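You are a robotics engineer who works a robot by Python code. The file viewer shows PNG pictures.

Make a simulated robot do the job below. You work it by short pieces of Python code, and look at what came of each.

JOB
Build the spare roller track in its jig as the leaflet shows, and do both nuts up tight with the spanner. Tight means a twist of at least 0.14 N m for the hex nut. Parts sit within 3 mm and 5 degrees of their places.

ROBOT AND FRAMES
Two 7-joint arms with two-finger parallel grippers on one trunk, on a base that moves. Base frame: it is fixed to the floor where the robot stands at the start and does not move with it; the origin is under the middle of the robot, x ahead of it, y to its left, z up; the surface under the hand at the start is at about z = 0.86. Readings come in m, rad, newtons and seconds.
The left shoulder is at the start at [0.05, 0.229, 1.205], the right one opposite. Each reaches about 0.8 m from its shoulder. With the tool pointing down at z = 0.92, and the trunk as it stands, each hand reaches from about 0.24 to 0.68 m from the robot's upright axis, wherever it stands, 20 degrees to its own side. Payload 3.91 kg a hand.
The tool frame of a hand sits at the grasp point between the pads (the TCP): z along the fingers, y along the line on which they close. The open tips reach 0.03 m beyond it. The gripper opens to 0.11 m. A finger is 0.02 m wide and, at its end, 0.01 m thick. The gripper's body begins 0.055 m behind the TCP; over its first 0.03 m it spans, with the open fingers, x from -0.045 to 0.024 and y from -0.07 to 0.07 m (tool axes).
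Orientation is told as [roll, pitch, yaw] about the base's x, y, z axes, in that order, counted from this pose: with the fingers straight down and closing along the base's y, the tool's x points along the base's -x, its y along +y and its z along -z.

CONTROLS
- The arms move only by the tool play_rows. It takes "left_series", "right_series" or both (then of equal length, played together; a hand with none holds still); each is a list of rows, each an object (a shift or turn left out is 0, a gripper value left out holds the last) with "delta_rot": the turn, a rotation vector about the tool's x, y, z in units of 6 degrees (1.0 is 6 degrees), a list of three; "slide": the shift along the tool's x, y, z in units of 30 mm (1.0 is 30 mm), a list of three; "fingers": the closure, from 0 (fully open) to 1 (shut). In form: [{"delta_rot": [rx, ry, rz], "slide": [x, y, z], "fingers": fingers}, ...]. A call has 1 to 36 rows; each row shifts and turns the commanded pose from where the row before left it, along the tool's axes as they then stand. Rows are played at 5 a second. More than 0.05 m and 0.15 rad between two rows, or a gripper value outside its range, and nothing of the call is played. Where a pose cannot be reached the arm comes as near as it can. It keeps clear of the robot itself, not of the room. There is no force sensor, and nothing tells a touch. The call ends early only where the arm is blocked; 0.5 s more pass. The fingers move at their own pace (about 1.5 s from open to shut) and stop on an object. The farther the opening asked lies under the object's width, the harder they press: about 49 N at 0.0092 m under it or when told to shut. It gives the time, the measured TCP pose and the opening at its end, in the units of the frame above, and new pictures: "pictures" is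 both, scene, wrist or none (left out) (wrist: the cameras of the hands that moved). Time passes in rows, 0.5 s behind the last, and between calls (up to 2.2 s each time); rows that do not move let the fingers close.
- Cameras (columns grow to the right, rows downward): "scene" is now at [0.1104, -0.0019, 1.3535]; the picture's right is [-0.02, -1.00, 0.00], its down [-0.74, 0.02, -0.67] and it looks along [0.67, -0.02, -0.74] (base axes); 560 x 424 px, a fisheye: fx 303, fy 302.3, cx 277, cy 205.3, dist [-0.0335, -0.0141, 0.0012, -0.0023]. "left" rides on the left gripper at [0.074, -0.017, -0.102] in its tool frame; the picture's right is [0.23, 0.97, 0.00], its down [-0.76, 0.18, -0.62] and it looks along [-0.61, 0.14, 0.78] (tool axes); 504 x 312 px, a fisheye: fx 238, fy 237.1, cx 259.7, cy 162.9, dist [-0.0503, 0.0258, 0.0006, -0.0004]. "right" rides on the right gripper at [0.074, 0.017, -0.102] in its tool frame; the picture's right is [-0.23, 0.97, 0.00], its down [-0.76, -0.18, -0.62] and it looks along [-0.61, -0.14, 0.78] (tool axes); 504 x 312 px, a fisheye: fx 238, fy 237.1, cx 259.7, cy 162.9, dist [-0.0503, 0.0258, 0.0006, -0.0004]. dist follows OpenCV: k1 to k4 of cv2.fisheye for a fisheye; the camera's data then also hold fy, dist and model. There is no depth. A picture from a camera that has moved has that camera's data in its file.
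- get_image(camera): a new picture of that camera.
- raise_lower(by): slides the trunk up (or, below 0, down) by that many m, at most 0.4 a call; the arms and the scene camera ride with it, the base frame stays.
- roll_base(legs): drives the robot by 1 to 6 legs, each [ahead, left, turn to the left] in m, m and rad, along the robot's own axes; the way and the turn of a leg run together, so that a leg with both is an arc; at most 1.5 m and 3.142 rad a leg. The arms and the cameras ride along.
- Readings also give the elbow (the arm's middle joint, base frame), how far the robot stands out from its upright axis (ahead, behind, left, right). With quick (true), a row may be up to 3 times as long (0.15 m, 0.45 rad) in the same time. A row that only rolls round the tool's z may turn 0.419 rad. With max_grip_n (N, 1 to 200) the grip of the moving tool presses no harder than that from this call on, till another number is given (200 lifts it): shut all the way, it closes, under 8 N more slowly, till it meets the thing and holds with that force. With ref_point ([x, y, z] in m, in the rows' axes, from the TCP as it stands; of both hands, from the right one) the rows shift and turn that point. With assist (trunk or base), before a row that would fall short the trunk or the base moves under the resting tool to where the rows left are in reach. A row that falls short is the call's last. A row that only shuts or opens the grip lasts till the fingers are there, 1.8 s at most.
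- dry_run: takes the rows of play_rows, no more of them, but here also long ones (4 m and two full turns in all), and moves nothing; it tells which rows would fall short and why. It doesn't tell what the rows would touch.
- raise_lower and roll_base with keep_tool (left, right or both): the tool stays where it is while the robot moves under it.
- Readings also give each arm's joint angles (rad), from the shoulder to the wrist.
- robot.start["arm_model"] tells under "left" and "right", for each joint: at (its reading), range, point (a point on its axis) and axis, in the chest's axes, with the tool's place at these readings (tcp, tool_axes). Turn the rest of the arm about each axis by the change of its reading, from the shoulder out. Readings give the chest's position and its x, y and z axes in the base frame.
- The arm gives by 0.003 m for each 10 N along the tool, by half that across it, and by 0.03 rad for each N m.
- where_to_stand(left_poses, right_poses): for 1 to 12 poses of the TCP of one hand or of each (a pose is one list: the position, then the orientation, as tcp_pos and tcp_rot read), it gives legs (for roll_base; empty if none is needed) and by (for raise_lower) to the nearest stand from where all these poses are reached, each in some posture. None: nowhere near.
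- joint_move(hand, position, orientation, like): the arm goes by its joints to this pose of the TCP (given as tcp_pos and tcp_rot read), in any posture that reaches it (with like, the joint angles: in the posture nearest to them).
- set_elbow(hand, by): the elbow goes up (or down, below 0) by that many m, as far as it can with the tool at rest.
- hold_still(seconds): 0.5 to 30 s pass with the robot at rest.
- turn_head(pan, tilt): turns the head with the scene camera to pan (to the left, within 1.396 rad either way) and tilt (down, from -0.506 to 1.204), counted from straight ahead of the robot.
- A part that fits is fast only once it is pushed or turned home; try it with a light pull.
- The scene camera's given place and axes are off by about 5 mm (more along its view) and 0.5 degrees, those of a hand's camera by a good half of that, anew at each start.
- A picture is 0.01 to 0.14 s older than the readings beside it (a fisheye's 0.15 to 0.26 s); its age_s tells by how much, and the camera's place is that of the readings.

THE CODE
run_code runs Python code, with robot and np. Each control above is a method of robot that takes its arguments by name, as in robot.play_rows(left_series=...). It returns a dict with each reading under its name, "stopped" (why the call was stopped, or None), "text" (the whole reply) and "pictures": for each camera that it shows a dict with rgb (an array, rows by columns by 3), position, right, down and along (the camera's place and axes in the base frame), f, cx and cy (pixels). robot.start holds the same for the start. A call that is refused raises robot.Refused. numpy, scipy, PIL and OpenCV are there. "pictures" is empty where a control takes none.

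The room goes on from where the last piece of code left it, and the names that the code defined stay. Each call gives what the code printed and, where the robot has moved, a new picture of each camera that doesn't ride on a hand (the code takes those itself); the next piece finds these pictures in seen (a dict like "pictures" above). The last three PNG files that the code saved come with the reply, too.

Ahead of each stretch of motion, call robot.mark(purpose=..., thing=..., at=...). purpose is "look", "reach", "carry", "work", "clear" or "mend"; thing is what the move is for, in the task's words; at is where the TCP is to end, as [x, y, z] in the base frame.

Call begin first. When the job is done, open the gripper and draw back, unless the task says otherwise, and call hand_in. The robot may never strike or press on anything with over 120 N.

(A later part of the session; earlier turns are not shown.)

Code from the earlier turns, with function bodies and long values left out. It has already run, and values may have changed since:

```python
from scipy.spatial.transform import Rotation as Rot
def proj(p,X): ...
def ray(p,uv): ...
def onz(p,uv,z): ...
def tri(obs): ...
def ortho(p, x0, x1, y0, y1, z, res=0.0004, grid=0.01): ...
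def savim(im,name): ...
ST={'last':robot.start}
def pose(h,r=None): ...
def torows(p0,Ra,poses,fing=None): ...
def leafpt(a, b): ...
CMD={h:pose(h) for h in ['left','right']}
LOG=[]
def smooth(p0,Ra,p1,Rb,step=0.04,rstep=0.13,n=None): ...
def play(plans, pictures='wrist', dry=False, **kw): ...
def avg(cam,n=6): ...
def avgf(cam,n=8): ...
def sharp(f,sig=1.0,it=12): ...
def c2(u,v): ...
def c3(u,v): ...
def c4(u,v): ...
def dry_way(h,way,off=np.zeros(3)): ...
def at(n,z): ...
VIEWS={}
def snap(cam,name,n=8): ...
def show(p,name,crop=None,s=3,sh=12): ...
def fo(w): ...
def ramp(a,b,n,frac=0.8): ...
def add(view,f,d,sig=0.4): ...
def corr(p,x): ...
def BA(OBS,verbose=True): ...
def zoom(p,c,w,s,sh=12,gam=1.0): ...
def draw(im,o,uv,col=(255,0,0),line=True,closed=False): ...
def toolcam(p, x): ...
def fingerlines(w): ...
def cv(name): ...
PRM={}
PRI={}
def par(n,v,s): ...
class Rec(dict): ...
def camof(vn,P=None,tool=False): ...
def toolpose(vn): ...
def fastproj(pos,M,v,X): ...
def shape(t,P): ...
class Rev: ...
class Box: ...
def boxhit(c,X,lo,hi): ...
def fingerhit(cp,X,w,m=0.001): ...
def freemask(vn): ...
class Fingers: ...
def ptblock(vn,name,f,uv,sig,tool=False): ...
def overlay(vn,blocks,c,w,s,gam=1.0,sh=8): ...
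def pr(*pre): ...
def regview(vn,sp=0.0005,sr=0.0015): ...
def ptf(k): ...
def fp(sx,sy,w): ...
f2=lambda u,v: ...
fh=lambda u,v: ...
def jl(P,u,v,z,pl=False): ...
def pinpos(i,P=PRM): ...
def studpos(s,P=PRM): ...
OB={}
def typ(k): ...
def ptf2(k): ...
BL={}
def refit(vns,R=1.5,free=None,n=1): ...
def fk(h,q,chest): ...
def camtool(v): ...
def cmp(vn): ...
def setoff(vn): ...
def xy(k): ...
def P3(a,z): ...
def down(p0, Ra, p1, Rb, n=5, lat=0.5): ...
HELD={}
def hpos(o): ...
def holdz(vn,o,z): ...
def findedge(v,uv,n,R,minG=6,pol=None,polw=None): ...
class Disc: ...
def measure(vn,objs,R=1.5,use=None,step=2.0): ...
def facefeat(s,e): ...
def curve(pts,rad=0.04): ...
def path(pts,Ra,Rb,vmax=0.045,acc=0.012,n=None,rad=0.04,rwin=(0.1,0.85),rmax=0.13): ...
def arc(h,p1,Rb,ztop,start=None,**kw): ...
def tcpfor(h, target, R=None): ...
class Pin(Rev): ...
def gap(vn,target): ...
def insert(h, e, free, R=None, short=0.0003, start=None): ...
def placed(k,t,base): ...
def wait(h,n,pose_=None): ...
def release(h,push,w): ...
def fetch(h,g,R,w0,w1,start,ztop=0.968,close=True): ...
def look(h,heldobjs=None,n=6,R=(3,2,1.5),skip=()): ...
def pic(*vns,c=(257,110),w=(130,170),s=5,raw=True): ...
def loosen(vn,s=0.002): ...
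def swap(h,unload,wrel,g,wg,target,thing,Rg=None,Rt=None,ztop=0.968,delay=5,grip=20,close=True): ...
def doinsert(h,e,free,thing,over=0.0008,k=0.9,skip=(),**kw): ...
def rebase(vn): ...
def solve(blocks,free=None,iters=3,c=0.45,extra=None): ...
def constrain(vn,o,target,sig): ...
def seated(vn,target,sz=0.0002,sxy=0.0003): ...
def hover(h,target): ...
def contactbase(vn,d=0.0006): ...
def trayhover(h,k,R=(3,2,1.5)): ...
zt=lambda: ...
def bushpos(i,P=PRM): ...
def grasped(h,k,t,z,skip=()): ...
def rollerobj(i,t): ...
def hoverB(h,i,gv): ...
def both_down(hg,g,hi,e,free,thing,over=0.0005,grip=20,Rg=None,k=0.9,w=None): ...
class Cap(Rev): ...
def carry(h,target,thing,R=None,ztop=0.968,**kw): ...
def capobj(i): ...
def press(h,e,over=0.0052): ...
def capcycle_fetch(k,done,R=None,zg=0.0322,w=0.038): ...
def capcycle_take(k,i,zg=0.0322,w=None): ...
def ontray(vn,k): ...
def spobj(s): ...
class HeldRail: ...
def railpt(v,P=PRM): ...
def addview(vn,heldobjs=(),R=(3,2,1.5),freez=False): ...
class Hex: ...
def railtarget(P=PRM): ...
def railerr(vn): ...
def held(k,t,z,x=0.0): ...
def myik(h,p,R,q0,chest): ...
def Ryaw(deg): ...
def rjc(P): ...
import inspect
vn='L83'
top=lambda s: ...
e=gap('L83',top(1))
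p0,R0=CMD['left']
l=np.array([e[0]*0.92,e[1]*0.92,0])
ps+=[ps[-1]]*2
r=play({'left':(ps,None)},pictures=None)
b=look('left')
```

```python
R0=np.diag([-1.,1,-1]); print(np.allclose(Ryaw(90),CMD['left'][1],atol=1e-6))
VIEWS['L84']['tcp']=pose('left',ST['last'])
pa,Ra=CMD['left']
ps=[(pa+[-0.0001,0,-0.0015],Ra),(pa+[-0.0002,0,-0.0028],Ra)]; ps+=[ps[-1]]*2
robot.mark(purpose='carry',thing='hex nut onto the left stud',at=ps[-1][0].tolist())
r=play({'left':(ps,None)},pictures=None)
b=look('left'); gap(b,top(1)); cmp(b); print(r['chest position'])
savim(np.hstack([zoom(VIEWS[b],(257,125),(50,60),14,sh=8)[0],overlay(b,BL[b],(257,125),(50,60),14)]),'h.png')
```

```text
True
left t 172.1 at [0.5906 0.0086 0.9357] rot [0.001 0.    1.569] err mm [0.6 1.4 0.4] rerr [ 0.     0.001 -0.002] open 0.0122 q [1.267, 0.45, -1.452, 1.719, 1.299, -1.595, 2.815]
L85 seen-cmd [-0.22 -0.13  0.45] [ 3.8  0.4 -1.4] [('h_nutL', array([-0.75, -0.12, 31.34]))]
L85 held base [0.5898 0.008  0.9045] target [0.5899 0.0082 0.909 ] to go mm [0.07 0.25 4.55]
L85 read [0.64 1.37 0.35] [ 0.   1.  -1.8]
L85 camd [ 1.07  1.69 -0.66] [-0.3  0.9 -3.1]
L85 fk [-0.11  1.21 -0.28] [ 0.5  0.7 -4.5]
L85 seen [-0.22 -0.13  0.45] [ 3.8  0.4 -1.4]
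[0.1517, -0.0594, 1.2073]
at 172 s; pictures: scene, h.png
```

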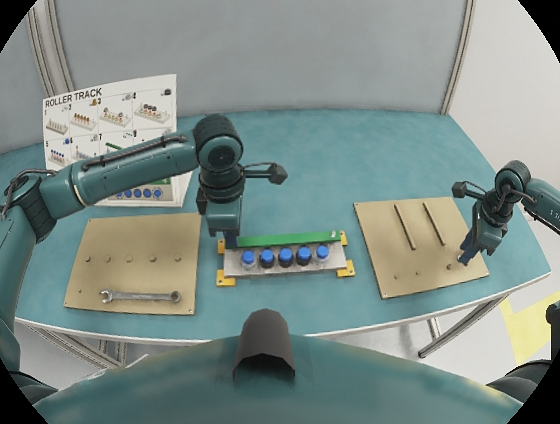

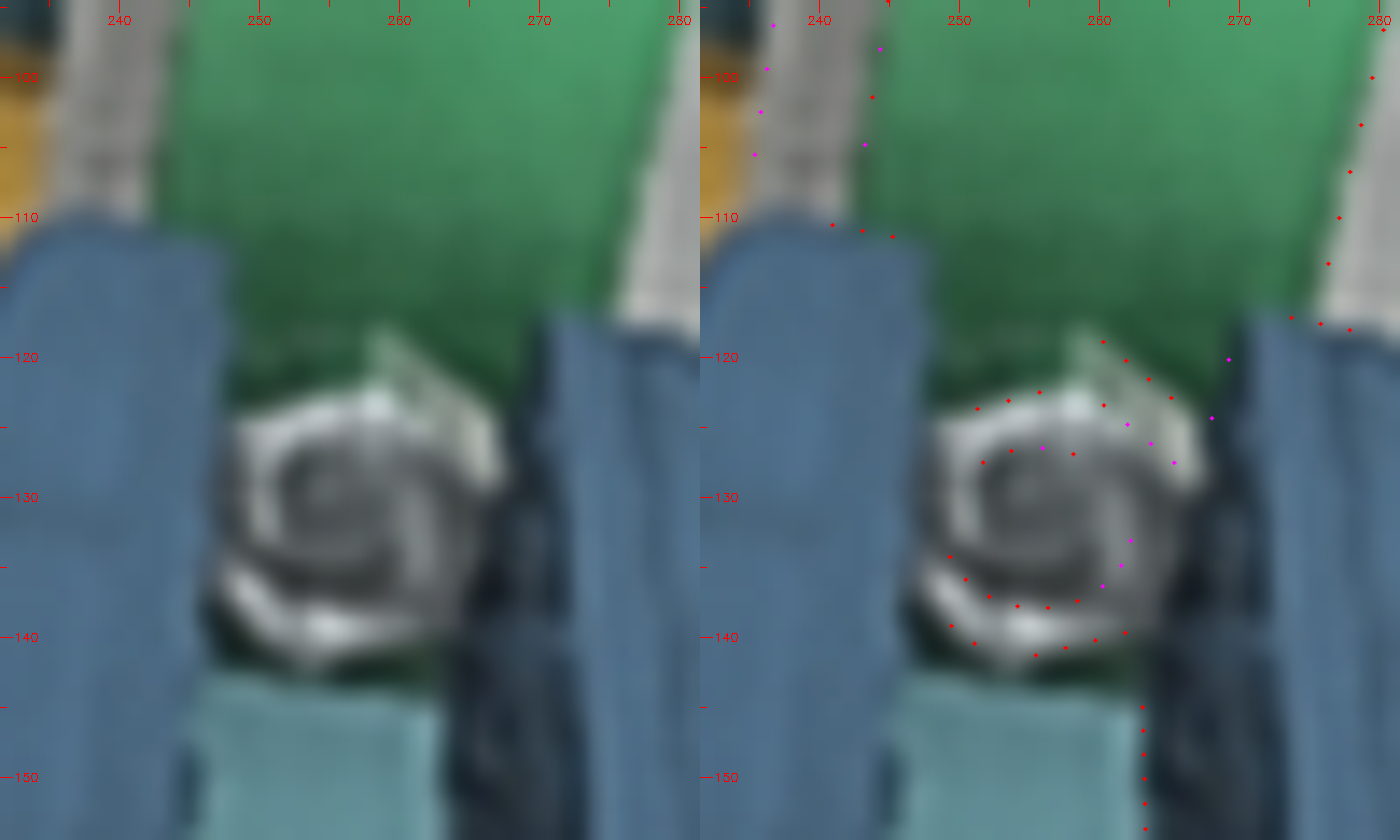

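```python
def playref(h,poses,fing,hv,dry=False,**kw):
    hv=np.array(hv); f=lambda q:(q[0]+q[1]@hv,q[1])
    rows=torows(*f(CMD[h]),[f(q) for q in poses],fing)
    for d in rows:
        for k in ('slide','delta_rot'): d[k]=[0.0 if abs(x)<1e-7 else x for x in d[k]]
    args={h+'_series':rows}
    if np.abs(hv).max()>0: args['ref_point']=hv.tolist()
    if dry:
        r=robot.dry_run(**args); print(r['text']); return r
    r=robot.play_rows(**args,**kw); ST['last']=r; LOG.append(r); CMD[h]=poses[-1]
    p,R=pose(h,r)
    print(h,'t',r['t'],'at',p,'err mm',((p-CMD[h][0])*1e3).round(1),'rerr',Rot.from_matrix(R@CMD[h][1].T).as_rotvec().round(3),'open',r[h+'_opening'],'q',r[h+'_joint angles'],'chest',r['chest position'])
    if r['stopped']: print('STOPPED',r['stopped'],r['text'])
    return r
def about(start,hv,steps):
    # steps: (clockwise rad, dz) about the vertical through the point hv of the tool
    p,R=start; c=p+R@np.array(hv); out=[]
    for a_,dz in steps:
        R=R@Rot.from_rotvec([0,0,a_]).as_matrix(); c=c+[0,0,dz]; out.append((c-R@np.array(hv),R))
    return out
hv=np.array([-0.00075,0,0])
tot=np.radians(325)
steps=[(0.08,-0.0006),(0.145,-0.0006),(0.145,-0.0006)]; rest=tot-0.37-0.145
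steps+=[(rest/13,0)]*13+[(0.145,-0.0005)]+[(0,0)]*2
ps=about(CMD['left'],hv,steps); print(rest/13)
d=playref('left',ps,None,hv,dry=True)
assert 'every row' in d['text']
robot.mark(purpose='work',thing='hex nut on the left stud',at=ps[-1][0].tolist())
r=playref('left',ps,None,hv)
b=look('left'); gap(b,top(1)); cmp(b)
savim(overlay(b,BL[b],(252,130),(500,260),3),'g.png')
savim(np.hstack([zoom(VIEWS[b],(257,125),(50,60),14,sh=8)[0],overlay(b,BL[b],(257,125),(50,60),14)]),'h.png')
```

```text
0.3967169283831978
every row is in reach
left t 176.0 at [0.5901 0.0081 0.9345] err mm [-0.3  0.7  1.5] rerr [ 0.007 -0.005 -0.004] open 0.0122 q [1.492, 0.443, -1.738, 1.719, 1.463, -1.388, -2.813] chest [0.1516, -0.0592, 1.2073]
L86 seen-cmd [-0.34 -0.2   1.43] [ 7.8 -7.3 -1.8] [('h_nutL', array([-0.84,  0.01, 31.34]))]
L86 held base [0.5898 0.0081 0.9031] target [0.5899 0.0082 0.909 ] to go mm [0.14 0.12 5.87]
L86 read [-0.29  0.73  1.45] [ 7.  -4.8 -3.7]
L86 camd [-0.58  1.37  1.26] [ 3.7 -4.9 -3.6]
L86 fk [-0.42  1.59  0.12] [ 6.4 -4.3 -3.4]
L86 seen [-0.34 -0.2   1.43] [ 7.8 -7.3 -1.8]
at 176 s; pictures: scene, g.png, h.png
```

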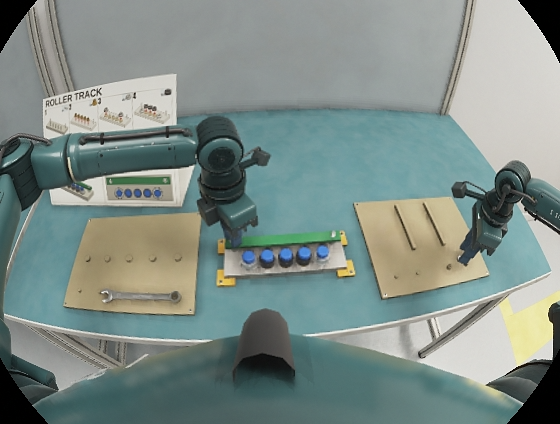

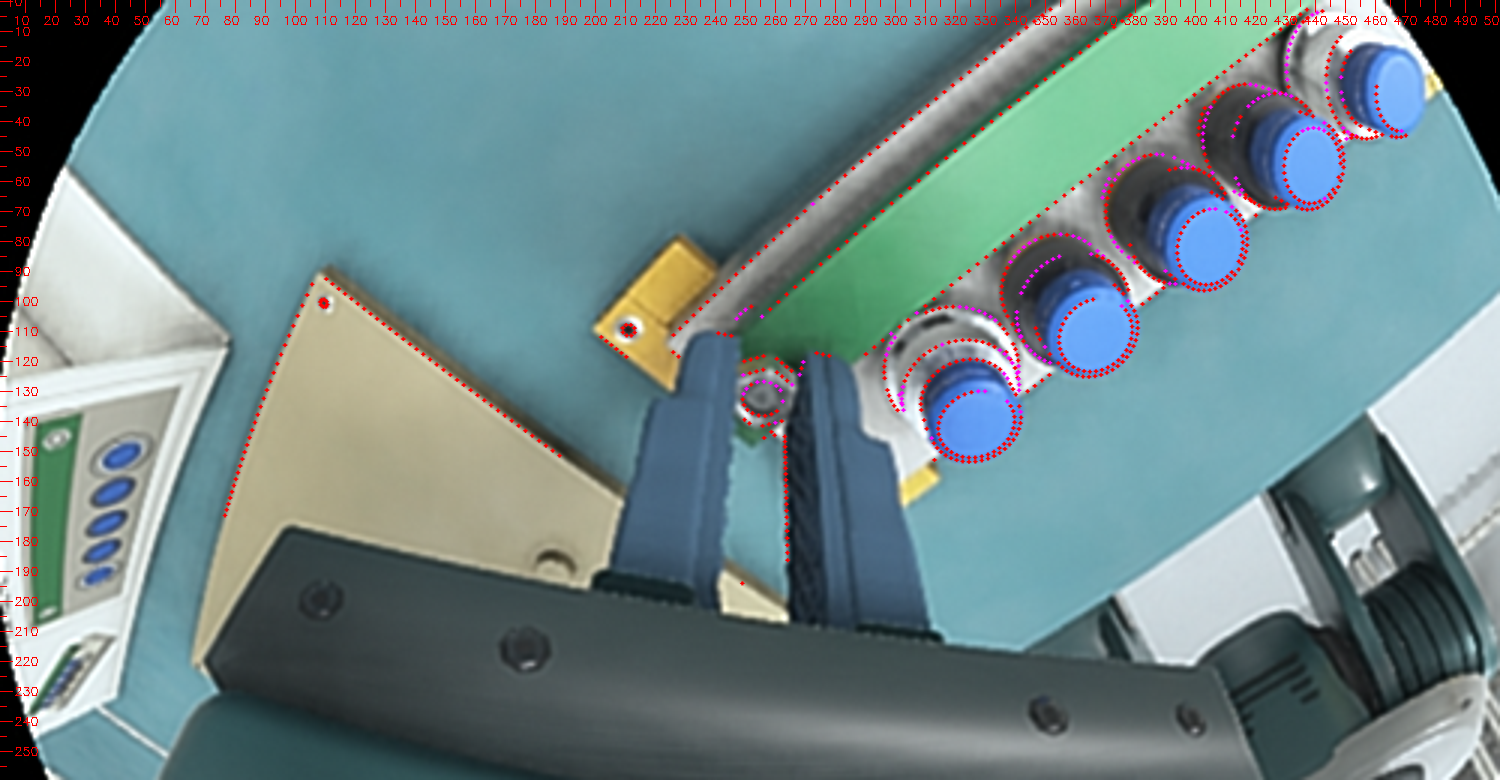

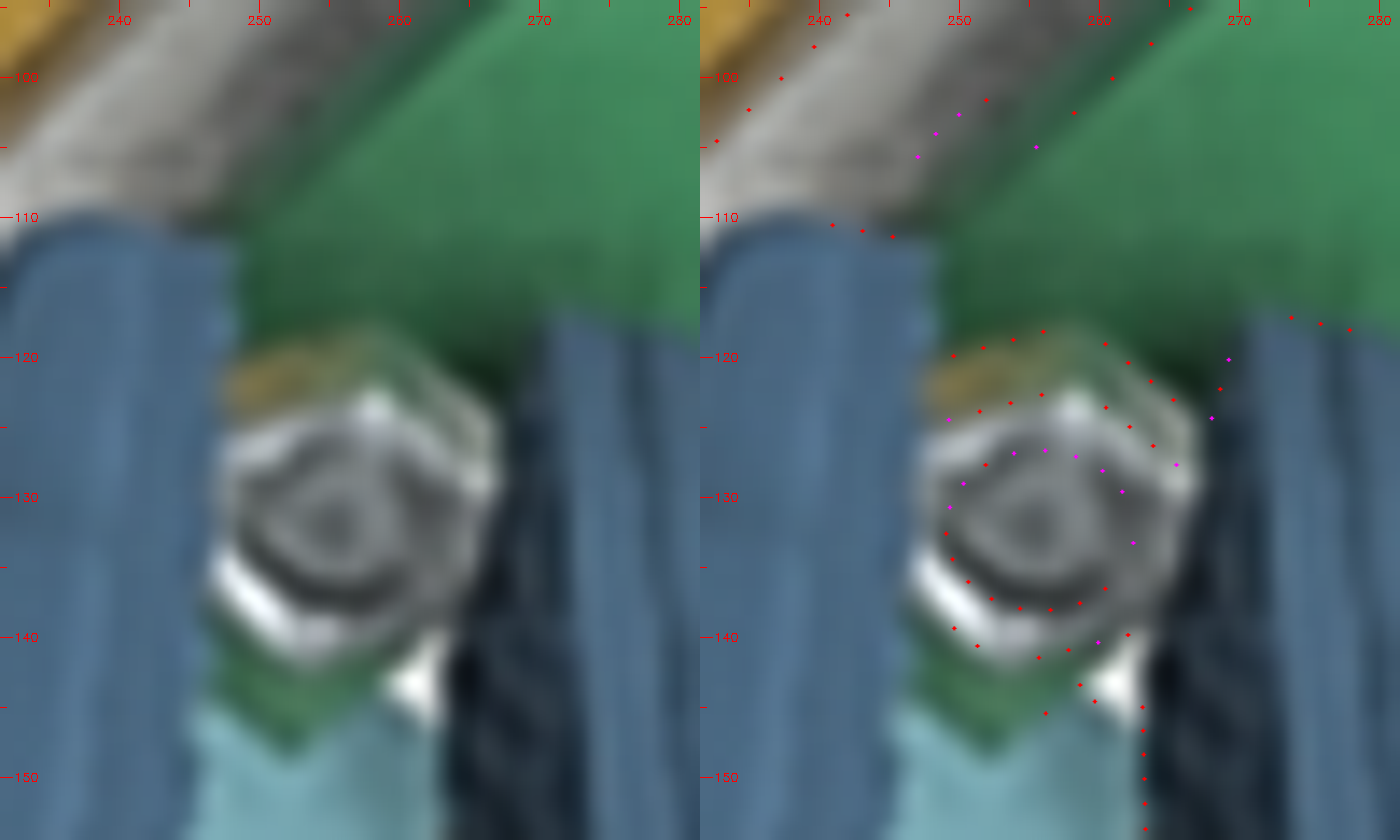

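```python
print([k for k in PRM if k.startswith('rail') or k.startswith('sp') or k.startswith('r_')])
pr('rail','sp','z')
o=OB['railJ']; print(o.__dict__); print(o.get(PRM))
print({k:PRI[k] for k in PRI if k.startswith('rj_')})
print([v for v in BL if any(b['ob'].name=='railJ' for b in BL[v])])
print(HELD['left'].__dict__)
```

```text
['sp_r', 'sp_h', 'sp_ri', 'railA_x', 'railA_y', 'railB_x', 'railB_y', 'sp1_x', 'sp1_y', 'sp2_x', 'sp2_y', 'rail_x', 'rail_y', 'rail_a', 'rail_hx', 'rail_hy', 'rail_t', 'rail_ri']
railA_x 594.82(0.80)  railA_y -299.21(0.82)  railB_x 583.86(1.13)  railB_y -490.27(1.67)  rail_x 589.25(0.05)  rail_y -393.93(0.05)  rail_a -58.48(0.62)  rail_hx 10.88(0.03)  rail_hy 110.04(0.07)  rail_t 6.00(2.00)  rail_ri 4.55(0.04)
sp_r 7.81(0.02)  sp_h 13.48(0.08)  sp_ri 4.46(0.03)  sp1_x 530.71(0.03)  sp1_y 178.31(0.03)  sp2_x 515.68(0.03)  sp2_y 211.68(0.03)
zt 860.00(5.00)  ztray 867.95(0.56)  zplate 877.99(0.56)  zblk 867.80(0.56)  zrail 885.47(0.57)
{'name': 'railJ', 'get': <function <lambda> at 0x7f7ceba67b00>, 'edges': ('x0', 'x1', 'y0', 'y1'), 'mode': 'all', 'bev': 'bev_r'}
(array([ 0.5941, -0.0868,  0.8993]), np.float64(0.05364856805244412), (np.float64(-0.010879735342385378), np.float64(0.010879735342385378), np.float64(-0.11003755788279225), np.float64(0.11003755788279225), np.float64(0.8921219044927076), np.float64(0.8993219044927075)))
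{'rj_u': (0.0, 0.0005), 'rj_v': (0.0, 0.0005), 'rj_a': (0.0, 0.003), 'rj_z': (0.021, 0.001)}
['L83', 'L84', 'L85', 'L86']
{'name': 'h_nutL', 'base': <function held.<locals>.<lambda> at 0x7f7cebe54400>, 'ang': <function held.<locals>.<lambda> at 0x7f7ceba2b2e0>, 'up': -1}
at 176 s; pictures: none, as the robot has not moved
```

```python
Z3=np.zeros(3)
def turnrows(start,ang,shift0,shift1,fast=0.415):
    # turn about the tool's own axis; the slow first and last rows carry the small shifts
    p,R=start; s=np.sign(ang); rest=abs(ang)-0.29; n=int(np.ceil(rest/fast)); out=[]
    for a_,d in [(0.145,shift0)]+[(rest/n,Z3)]*n+[(0.145,shift1)]:
        R=R@Rot.from_rotvec([0,0,s*a_]).as_matrix(); p=p+np.array(d); out.append((p,R))
    return out
def stroke(h,unload,shift,back=300,fwd=300,grip=8,pitch=0.00125,w=0.021,thing='hex nut'):
    p,R=CMD[h]; ps=[];fs=[]
    if np.linalg.norm(unload)>0.0004: p=p+unload; ps+=[(p,R)]; fs+=[None]
    else: shift=np.array(shift)+unload
    ps+=[(p,R)]; fs+=[fo(w)]
    t=turnrows(ps[-1],-np.radians(back),np.array(shift),Z3); ps+=t+[t[-1]]*2; fs+=[None]*(len(t)+1)+[1.0]
    dz=np.array([0,0,-pitch*fwd/720]); t=turnrows(ps[-1],np.radians(fwd),dz,dz); ps+=t+[t[-1]]*2; fs+=[None]*(len(t)+2)
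    d=playref(h,ps,fs,Z3,dry=True); assert 'every row' in d['text']
    robot.mark(purpose='work',thing=thing,at=ps[-1][0].tolist())
    return playref(h,ps,fs,Z3,max_grip_n=grip)
def nutlook(h,s):
    o=HELD[h]; vn=look(h); cmp(vn); p,R=toolpose(vn)
    print('tool',p,'stud in tool mm',((R.T@(top(s)-p))*1e3).round(2),'nut ang',np.degrees(PRM[o.name+'_a']))
    savim(np.hstack([zoom(VIEWS[vn],(257,125),(50,60),14,sh=8)[0],overlay(vn,BL[vn],(257,125),(50,60),14)]),'h.png')
    return vn
p,R=toolpose(b); sh=np.array([*(studpos(1)-CMD['left'][0])[:2],0.0006]); print(sh*1e3)
sh[:2]=(studpos(1)-p)[:2]+0.5*(p-CMD['left'][0])[:2]; print(sh*1e3)
r=stroke('left',np.array([0,0,0.0013]),sh,thing='hex nut on the left stud')
HELD['left']=held('nutL2','nut',0.0320); PRI['h_nutL2_a']=(np.pi/2,0.3); PRI['h_nutL2_z']=(0.032,0.001)
b=nutlook('left',1)
```

```text
[-0.466   0.8451  0.6   ]
[-0.2968  0.9449  0.6   ]
every row is in reach
left t 184.2 at [0.5901 0.0088 0.9341] err mm [0.  0.5 0.2] rerr [ 0.001 -0.003  0.002] open 0.0127 q [1.499, 0.447, -1.738, 1.723, 1.473, -1.388, -2.81] chest [0.1525, -0.0614, 1.205]
L87 seen-cmd [-0.38 -0.47  0.61] [ 4.2 -4.6  0.7] [('h_nutL2', array([-0.02,  0.05, 32.  ]))]
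L87 read [0.01 0.49 0.19] [ 0.9 -3.   2.3]
L87 camd [-0.19  0.42 -0.01] [-0.2 -1.7  1.9]
L87 fk [ 0.33 -0.93 -0.23] [ 3.4 -1.3  1.6]
L87 seen [-0.38 -0.47  0.61] [ 4.2 -4.6  0.7]
tool [0.5897 0.0078 0.9345] stud in tool mm [-0.16 -0.23 25.51] nut ang 91.4109865185311
at 184 s; pictures: scene, h.png
```

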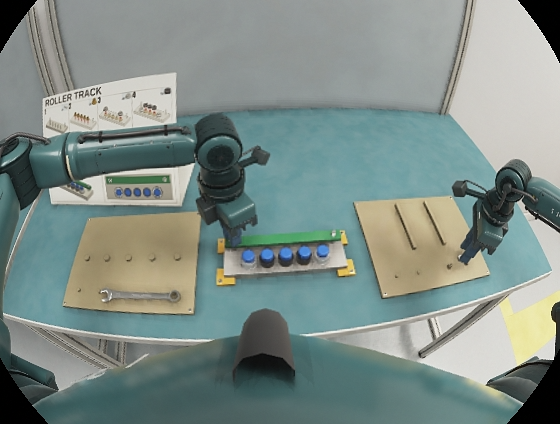

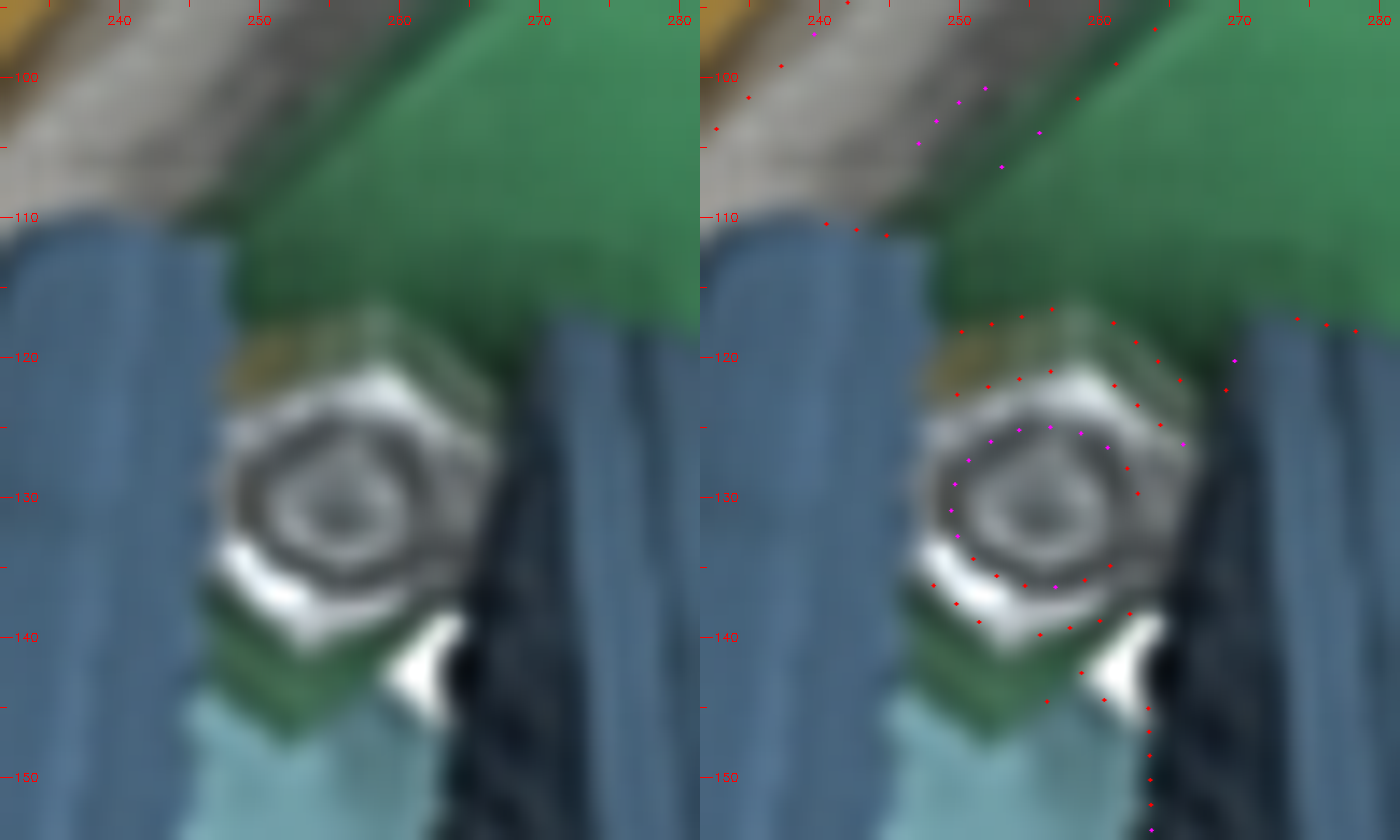

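```python
o=OB['railJ']; rec=Rec(PRM); o.get(rec); print(rec.used, PRM['bev_r'], PRI['bev_r'])
g0=o.get
par('rj_t',0.007,0.002)
def g1(P):
    c,a_,bx=g0(P); return c,a_,(*bx[:4],bx[5]-P['rj_t'],bx[5])
o.get=g1
PRI['rj_u']=(0,0.001);PRI['rj_v']=(0,0.001);PRI['rj_a']=(0,0.006);PRI['rj_z']=(0.021,0.002)
vs=['L83','L84','L85','L86','L87']
for r_ in (2.5,2,1.5,1.5):
    for vn in vs: BL[vn]=measure(vn,VIEWS[vn]['objs'],r_)
    solve(sum([BL[v] for v in vs],[]),free=lambda k:any(k.startswith('V'+vn+'_') or k=='fd_'+vn for vn in vs) or k.startswith('rj_'))
    pr('rj_')
for vn in vs: p,R=toolpose(vn); print(vn,p,((R.T@(top(1)-p))*1e3).round(2))
savim(np.hstack([zoom(VIEWS['L87'],(290,85),(130,150),5,sh=8)[0],overlay('L87',BL['L87'],(290,85),(130,150),5)]),'g.png')
savim(np.hstack([zoom(VIEWS['L85'],(270,85),(130,150),5,sh=8)[0],overlay('L85',BL['L85'],(270,85),(130,150),5)]),'h.png')
```

```text
{'zplate', 'rj_z', 'pl_a', 'pl_x', 'rail_hx', 'pl_y', 'rail_hy', 'rj_u', 'j_x', 'rj_v', 'stud_u', 'rj_a', 'pin_v', 'j_y', 'j_a'} 0.00015367269411615517 (0.0005, 0.0007)
rj_u -1.00(0.09)  rj_v -0.00(1.00)  rj_a -0.73(1.19)  rj_z 21.54(0.25)  rj_t 7.00(2.00)
rj_u -1.00(0.09)  rj_v 0.00(1.00)  rj_a -0.71(1.19)  rj_z 21.57(0.25)  rj_t 7.00(2.00)
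rj_u -1.00(0.09)  rj_v 0.00(1.00)  rj_a -0.71(1.19)  rj_z 21.58(0.25)  rj_t 7.00(2.00)
rj_u -1.00(0.09)  rj_v 0.00(1.00)  rj_a -0.72(1.19)  rj_z 21.58(0.25)  rj_t 7.00(2.00)
L83 [0.5911 0.0068 0.9444] [-1.16  1.1  35.35]
L84 [0.5903 0.0074 0.938 ] [-0.69  0.3  28.99]
L85 [0.5897 0.0071 0.9358] [-1.05 -0.21 26.77]
L86 [0.59   0.0071 0.9345] [-0.86 -0.28 25.47]
L87 [0.5896 0.0078 0.9345] [-0.14 -0.28 25.5 ]
at 184 s; pictures: g.png, h.png
```

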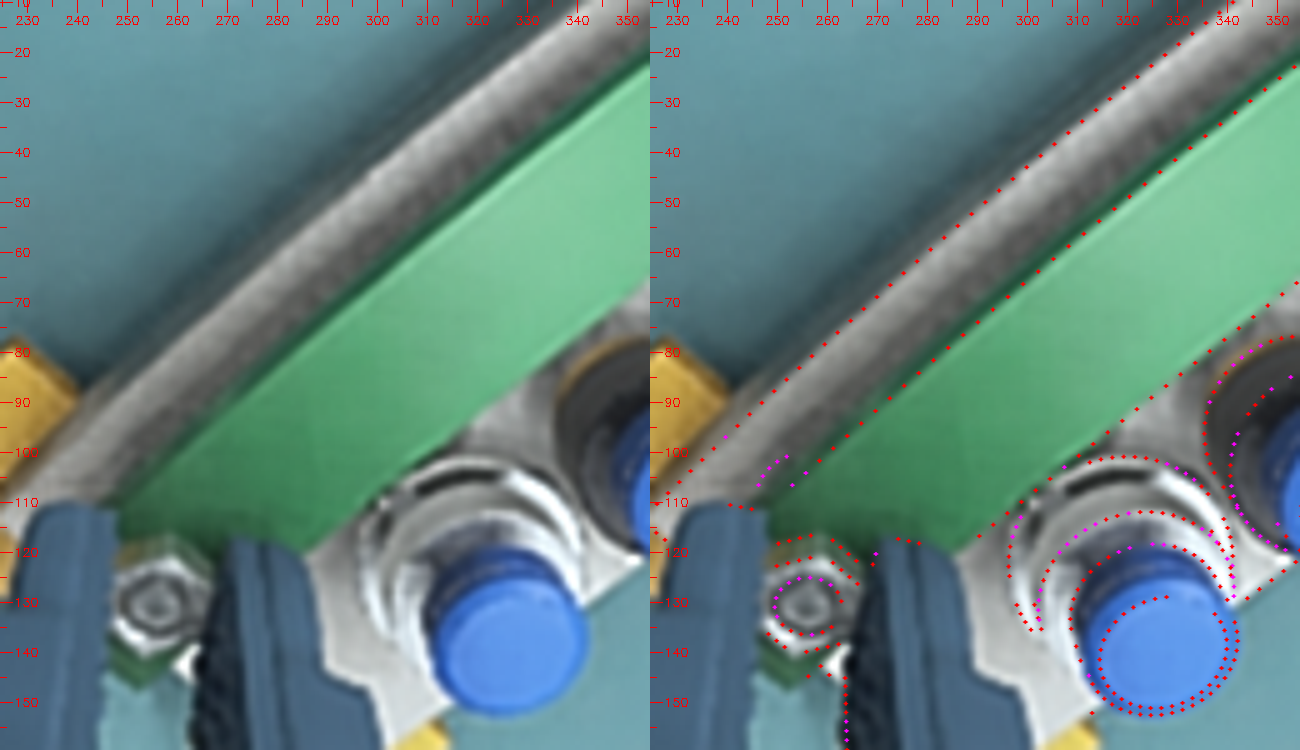

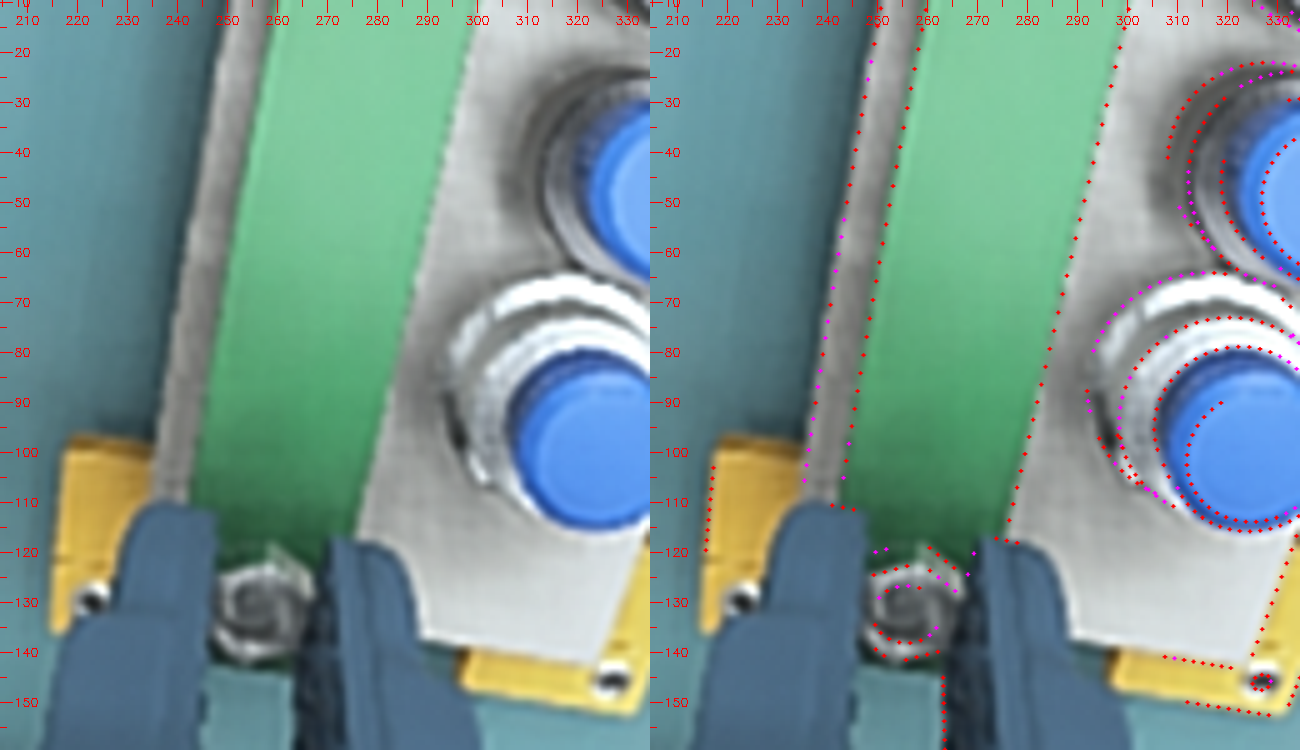

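```python
def nutstate(h,s,name,z0=0.0322):
    HELD[h]=held(name,'nut',z0); PRI['h_%s_a'%name]=(np.pi/2,0.3); PRI['h_%s_z'%name]=(z0,0.001)
    vn=look(h); o=HELD[h]; p,R=toolpose(vn); hp=hpos(o).copy()
    st=R.T@(studpos(s)+[0,0,0.024]-p); z=hp[2]+(hp[0]-st[0])/0.55
    print('tool',p,'stud in tool',(st*1e3).round(2),'nut in tool',(hp*1e3).round(2),'=> nut depth %.2f bottom z %.4f'%(z*1e3,p[2]-z),'ang %.1f'%np.degrees(PRM[o.name+'_a']),'open',VIEWS[vn]['open'])
    savim(np.hstack([zoom(VIEWS[vn],(257,125),(50,60),14,sh=8)[0],overlay(vn,BL[vn],(257,125),(50,60),14)]),'h.png')
    return vn
r=stroke('left',Z3,np.array([0.0002,0.0002,-0.0002]),grip=8,thing='hex nut on the left stud')
b=nutstate('left',1,'nutL3')
```

```text
every row is in reach
left t 192.0 at [0.5902 0.0089 0.933 ] err mm [-0.1  0.4  0.3] rerr [0.004 0.003 0.002] open 0.0127 q [1.496, 0.442, -1.737, 1.712, 1.475, -1.391, -2.815] chest [0.1524, -0.0615, 1.2055]
L88 seen-cmd [-0.08 -1.2   0.89] [5.4 0.9 0.4] [('h_nutL3', array([-0.85, -0.09, 32.2 ]))]
tool [0.5902 0.0073 0.9336] stud in tool [-0.75 -0.21 31.57] nut in tool [-0.85 -0.09 32.2 ] => nut depth 32.01 bottom z 0.9016 ang 89.8 open 0.0127
at 192 s; pictures: scene, h.png
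```

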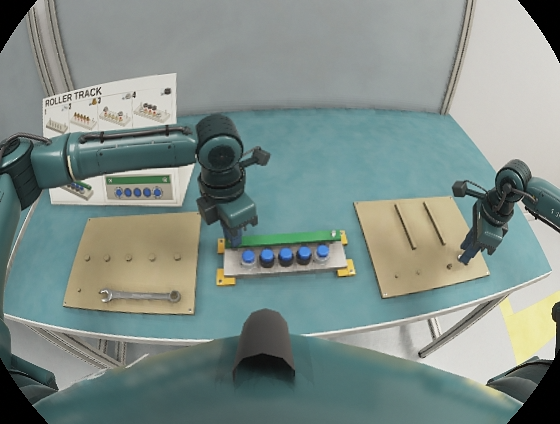

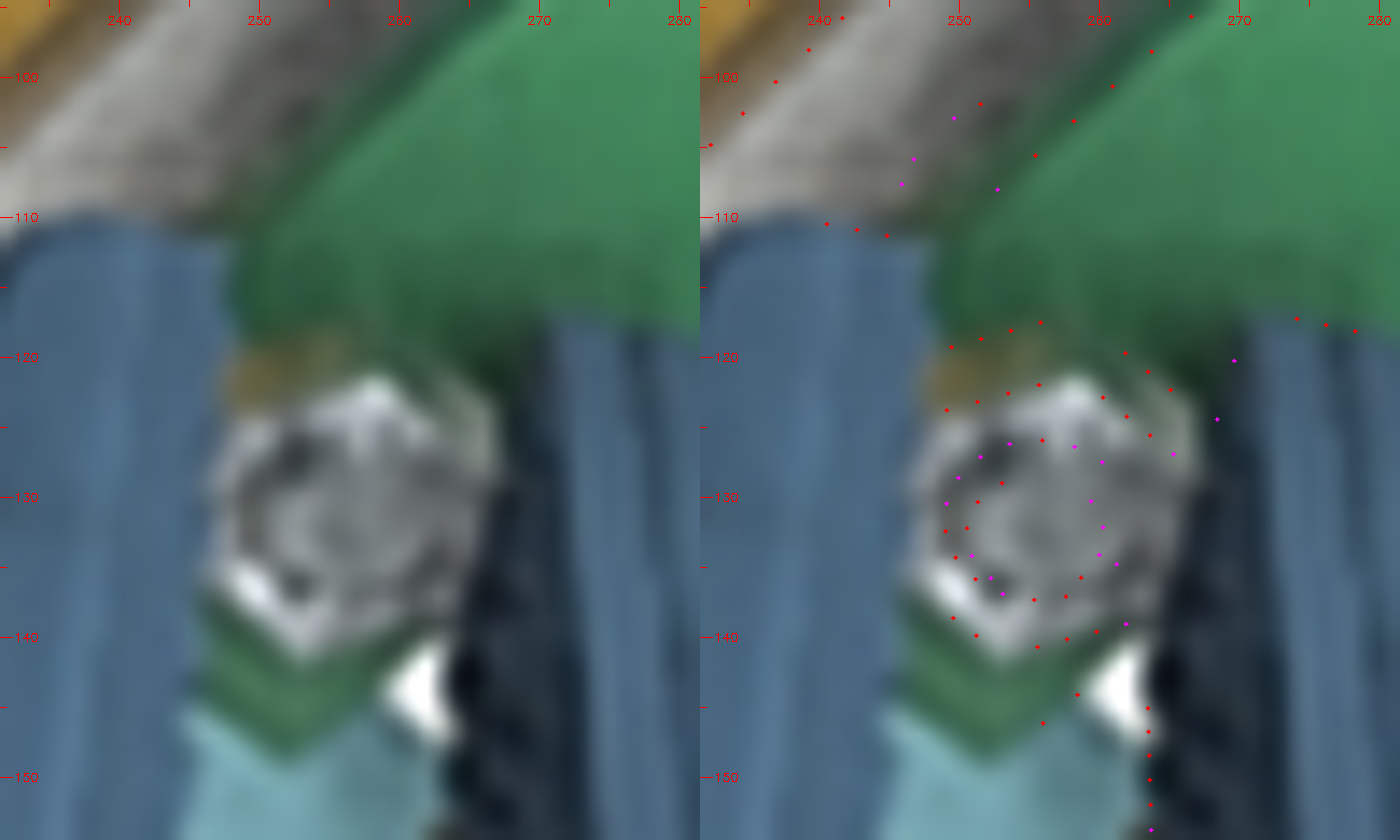

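```python
r=stroke('left',Z3,np.array([-0.0001,0.0003,-0.0002]),grip=4,w=0.020,thing='hex nut on the left stud')
b=nutstate('left',1,'nutL4')
```

```text
every row is in reach
left t 200.0 at [0.5914 0.0092 0.9321] err mm [1.2 0.4 0.7] rerr [-0.003 -0.001 -0.002] open 0.0127 q [1.491, 0.449, -1.731, 1.719, 1.47, -1.386, -2.82] chest [0.1525, -0.0616, 1.2047]
L89 seen-cmd [-0.14 -1.12  1.24] [ 1.  -1.9  2.1] [('h_nutL4', array([-0.41, -0.06, 32.2 ]))]
tool [0.5901 0.0077 0.9327] stud in tool [-0.51 -0.13 30.68] nut in tool [-0.41 -0.06 32.2 ] => nut depth 32.37 bottom z 0.9003 ang 90.5 open 0.0127
at 200 s; pictures: scene, h.png
```

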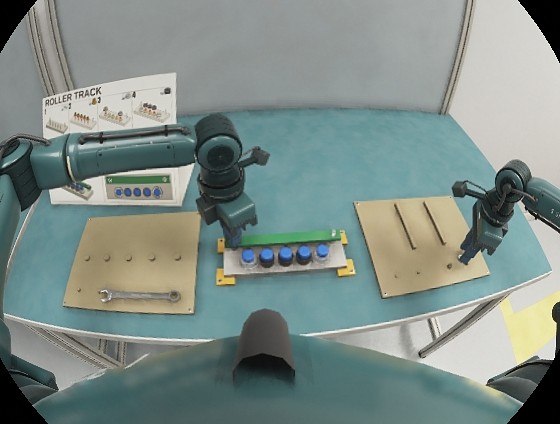

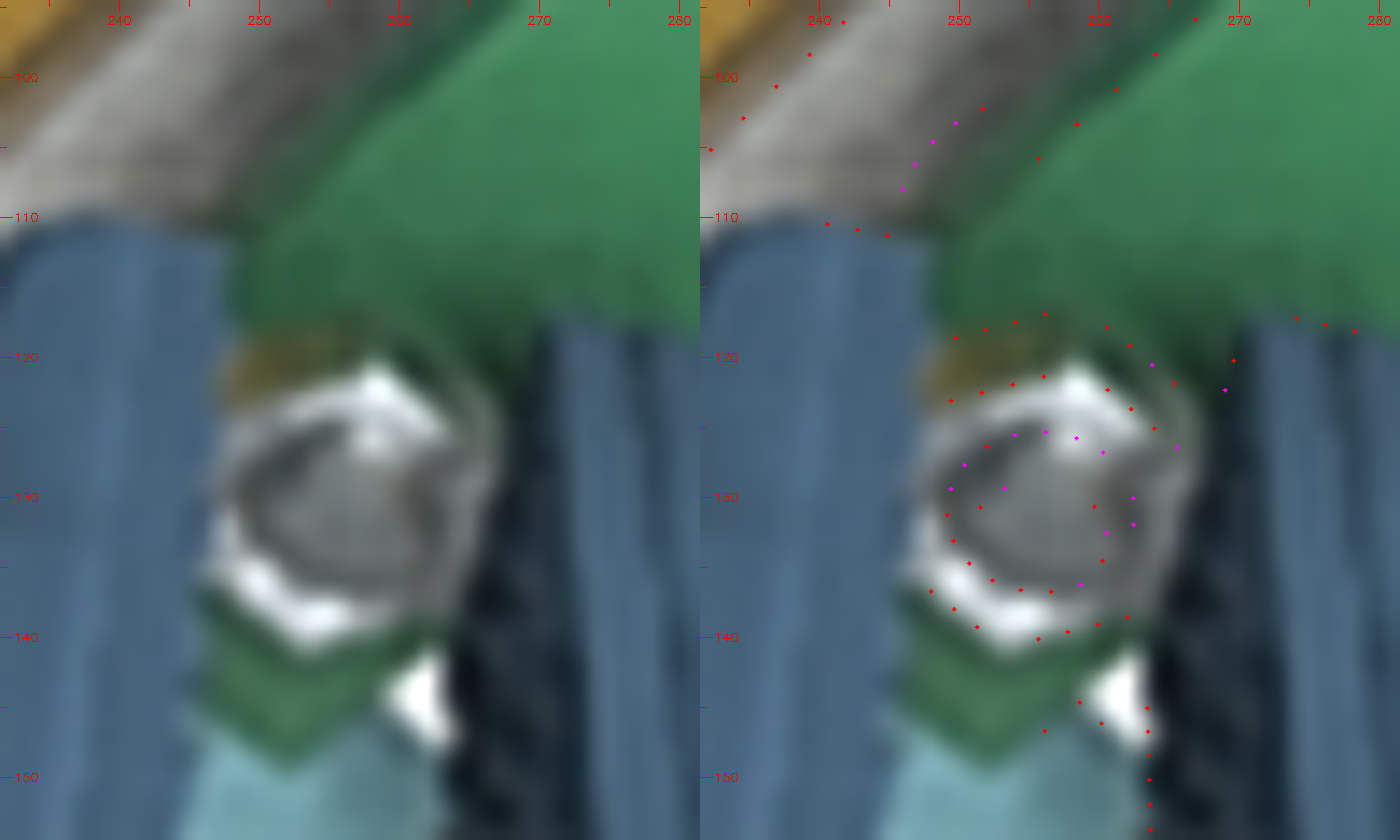

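```python
def turn(h,deg,pitch=0.00125,**kw):
    dz=np.array([0,0,-pitch*deg/720]); t=turnrows(CMD[h],np.radians(deg),dz,dz)
    return playref(h,t+[t[-1]],None,Z3,**kw)
r=stroke('left',Z3,np.array([0.0,0.0003,0.0]),fwd=100,grip=3,w=0.020,thing='hex nut on the left stud')
done=100
while r['left_opening']<0.0131 and done<300:
    r=turn('left',50); done+=50
print('turned',done)
b=nutstate('left',1,'nutL5')
```

```text
every row is in reach
left t 206.2 at [0.5914 0.01   0.9322] err mm [1.2 0.9 1.1] rerr [-0.002  0.002 -0.003] open 0.0127 q [1.391, 0.459, -1.606, 1.721, 1.396, -1.48, 0.656] chest [0.1519, -0.0603, 1.2027]
left t 207.4 at [0.5909 0.0099 0.9321] err mm [0.7 0.8 1.2] rerr [-0.002 -0.003 -0.003] open 0.0127 q [1.412, 0.457, -1.642, 1.721, 1.407, -1.45, -0.209] chest [0.1518, -0.0599, 1.2057]
left t 208.5 at [0.5904 0.0105 0.9299] err mm [ 0.2  1.4 -0.8] rerr [-0.     0.003  0.004] open 0.0141 q [1.471, 0.456, -1.702, 1.719, 1.457, -1.412, -1.073] chest [0.1507, -0.0595, 1.203]
turned 200
L90 seen-cmd [1.21 0.27 1.58] [ 4.5  5.  13.4] [('h_nutL5', array([-1.89,  0.02, 32.2 ]))]
tool [0.5914 0.0094 0.9323] stud in tool [-1.87 -0.04 30.32] nut in tool [-1.89  0.02 32.2 ] => nut depth 32.15 bottom z 0.9002 ang 74.3 open 0.0141
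at 209 s; pictures: scene, h.png
```

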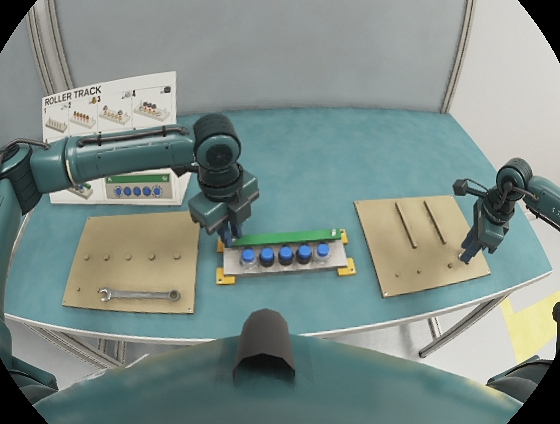

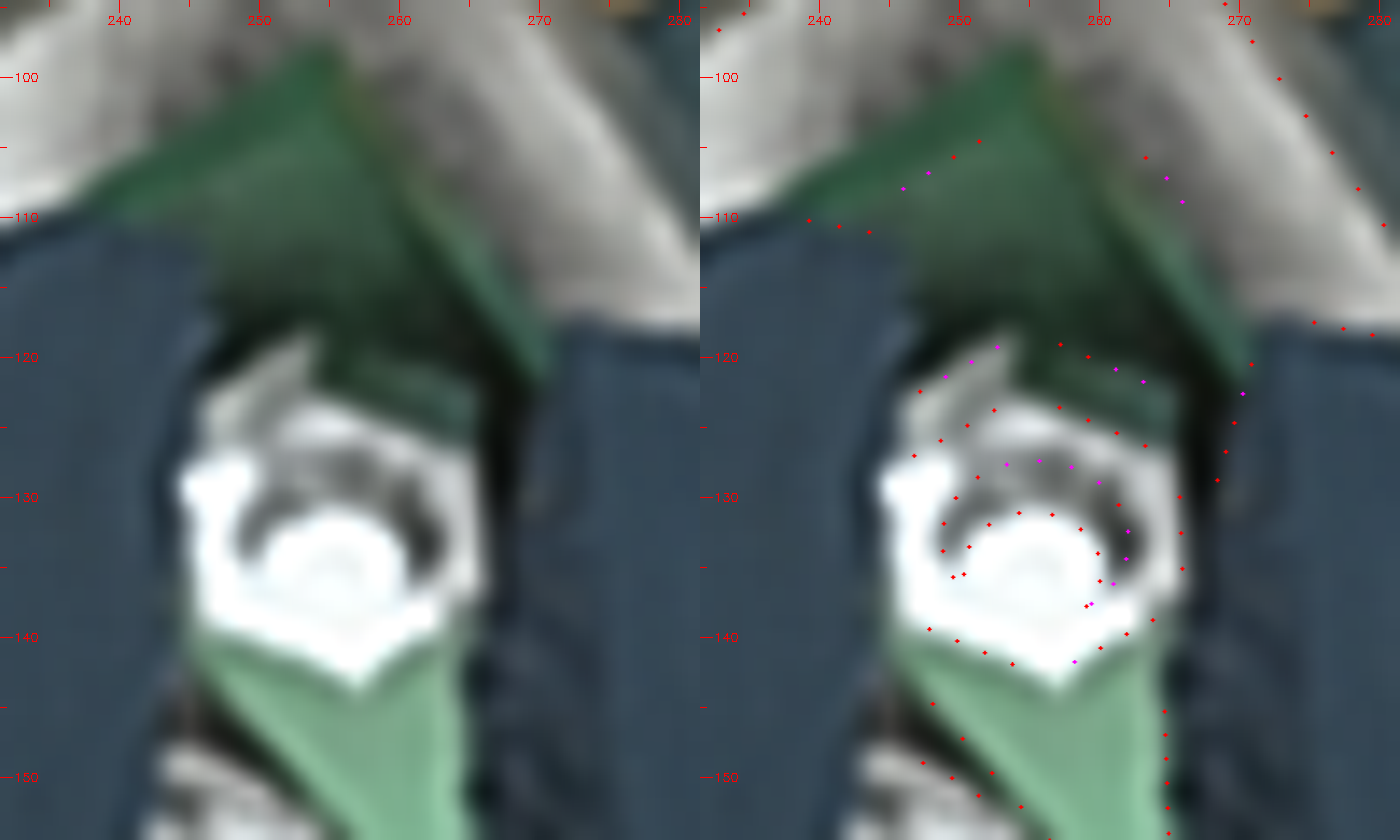

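```python
p,R=toolpose(b); a_=PRM['h_nutL5_a']; n_=R@np.array([np.cos(a_),np.sin(a_),0]); NANG={1:np.degrees(np.arctan2(n_[1],n_[0]))}; print('flat normal',NANG[1],NANG[1]%60)
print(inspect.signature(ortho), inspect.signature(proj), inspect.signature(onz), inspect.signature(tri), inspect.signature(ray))
for vn in ['S2','L7','L14','L43','L45','L60','L68','L69','L72','L73','R2']:
    try:
        c=camof(vn); print(vn, np.round(c['position'],3), [np.round(proj(c,np.array([[x,y,0.879]])),0).tolist() for x,y in [(0.483,0.114),(0.472,0.265)]])
    except Exception as ex: print(vn,ex)
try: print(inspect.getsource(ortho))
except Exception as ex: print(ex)
```

```text
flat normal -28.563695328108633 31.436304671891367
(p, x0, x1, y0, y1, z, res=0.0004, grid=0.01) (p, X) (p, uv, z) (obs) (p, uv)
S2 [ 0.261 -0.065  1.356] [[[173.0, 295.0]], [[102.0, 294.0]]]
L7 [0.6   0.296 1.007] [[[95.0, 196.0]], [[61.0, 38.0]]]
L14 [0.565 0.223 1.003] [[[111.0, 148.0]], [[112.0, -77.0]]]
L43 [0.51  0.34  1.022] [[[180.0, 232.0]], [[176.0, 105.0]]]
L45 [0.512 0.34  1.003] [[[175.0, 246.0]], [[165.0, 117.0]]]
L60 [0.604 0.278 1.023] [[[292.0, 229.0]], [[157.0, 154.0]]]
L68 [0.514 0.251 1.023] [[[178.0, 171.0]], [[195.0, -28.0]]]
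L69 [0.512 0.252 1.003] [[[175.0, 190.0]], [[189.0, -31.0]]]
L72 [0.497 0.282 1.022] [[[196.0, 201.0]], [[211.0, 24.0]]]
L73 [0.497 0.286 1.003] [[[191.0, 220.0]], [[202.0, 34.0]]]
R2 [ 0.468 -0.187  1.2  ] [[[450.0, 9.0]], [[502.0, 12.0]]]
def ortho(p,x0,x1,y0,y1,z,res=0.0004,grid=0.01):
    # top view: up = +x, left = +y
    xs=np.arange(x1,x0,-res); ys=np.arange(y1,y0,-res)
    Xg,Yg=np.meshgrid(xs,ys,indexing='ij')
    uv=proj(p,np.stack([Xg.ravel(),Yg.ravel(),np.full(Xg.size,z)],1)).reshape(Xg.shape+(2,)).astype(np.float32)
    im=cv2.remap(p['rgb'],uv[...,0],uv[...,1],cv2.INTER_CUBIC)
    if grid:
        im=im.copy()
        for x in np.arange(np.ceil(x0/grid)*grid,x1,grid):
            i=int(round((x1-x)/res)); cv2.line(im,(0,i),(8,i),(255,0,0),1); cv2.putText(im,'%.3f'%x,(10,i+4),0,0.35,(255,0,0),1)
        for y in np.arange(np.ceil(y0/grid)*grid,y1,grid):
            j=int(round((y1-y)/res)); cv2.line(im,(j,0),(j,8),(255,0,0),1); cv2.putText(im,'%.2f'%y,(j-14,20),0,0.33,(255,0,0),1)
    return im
at 209 s; pictures: none, as the robot has not moved
```

```python
def camim(vn,sh=8):
    c=dict(camof(vn)); c['rgb']=sharp(VIEWS[vn]['flt'],1.0,sh) if sh else VIEWS[vn]['rgb']; return c
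ims=[ortho(camim(vn),0.455,0.505,0.095,0.290,0.877,res=0.00015) for vn in ['L7','L45','L72','L73']]
savim(np.vstack(ims),'g.png')
ims=[ortho(camim(vn),0.455,0.505,0.095,0.290,0.877,res=0.00015) for vn in ['L14','L60','L69','S2']]
savim(np.vstack(ims),'h.png')
```

```text
at 209 s; pictures: g.png, h.png
```

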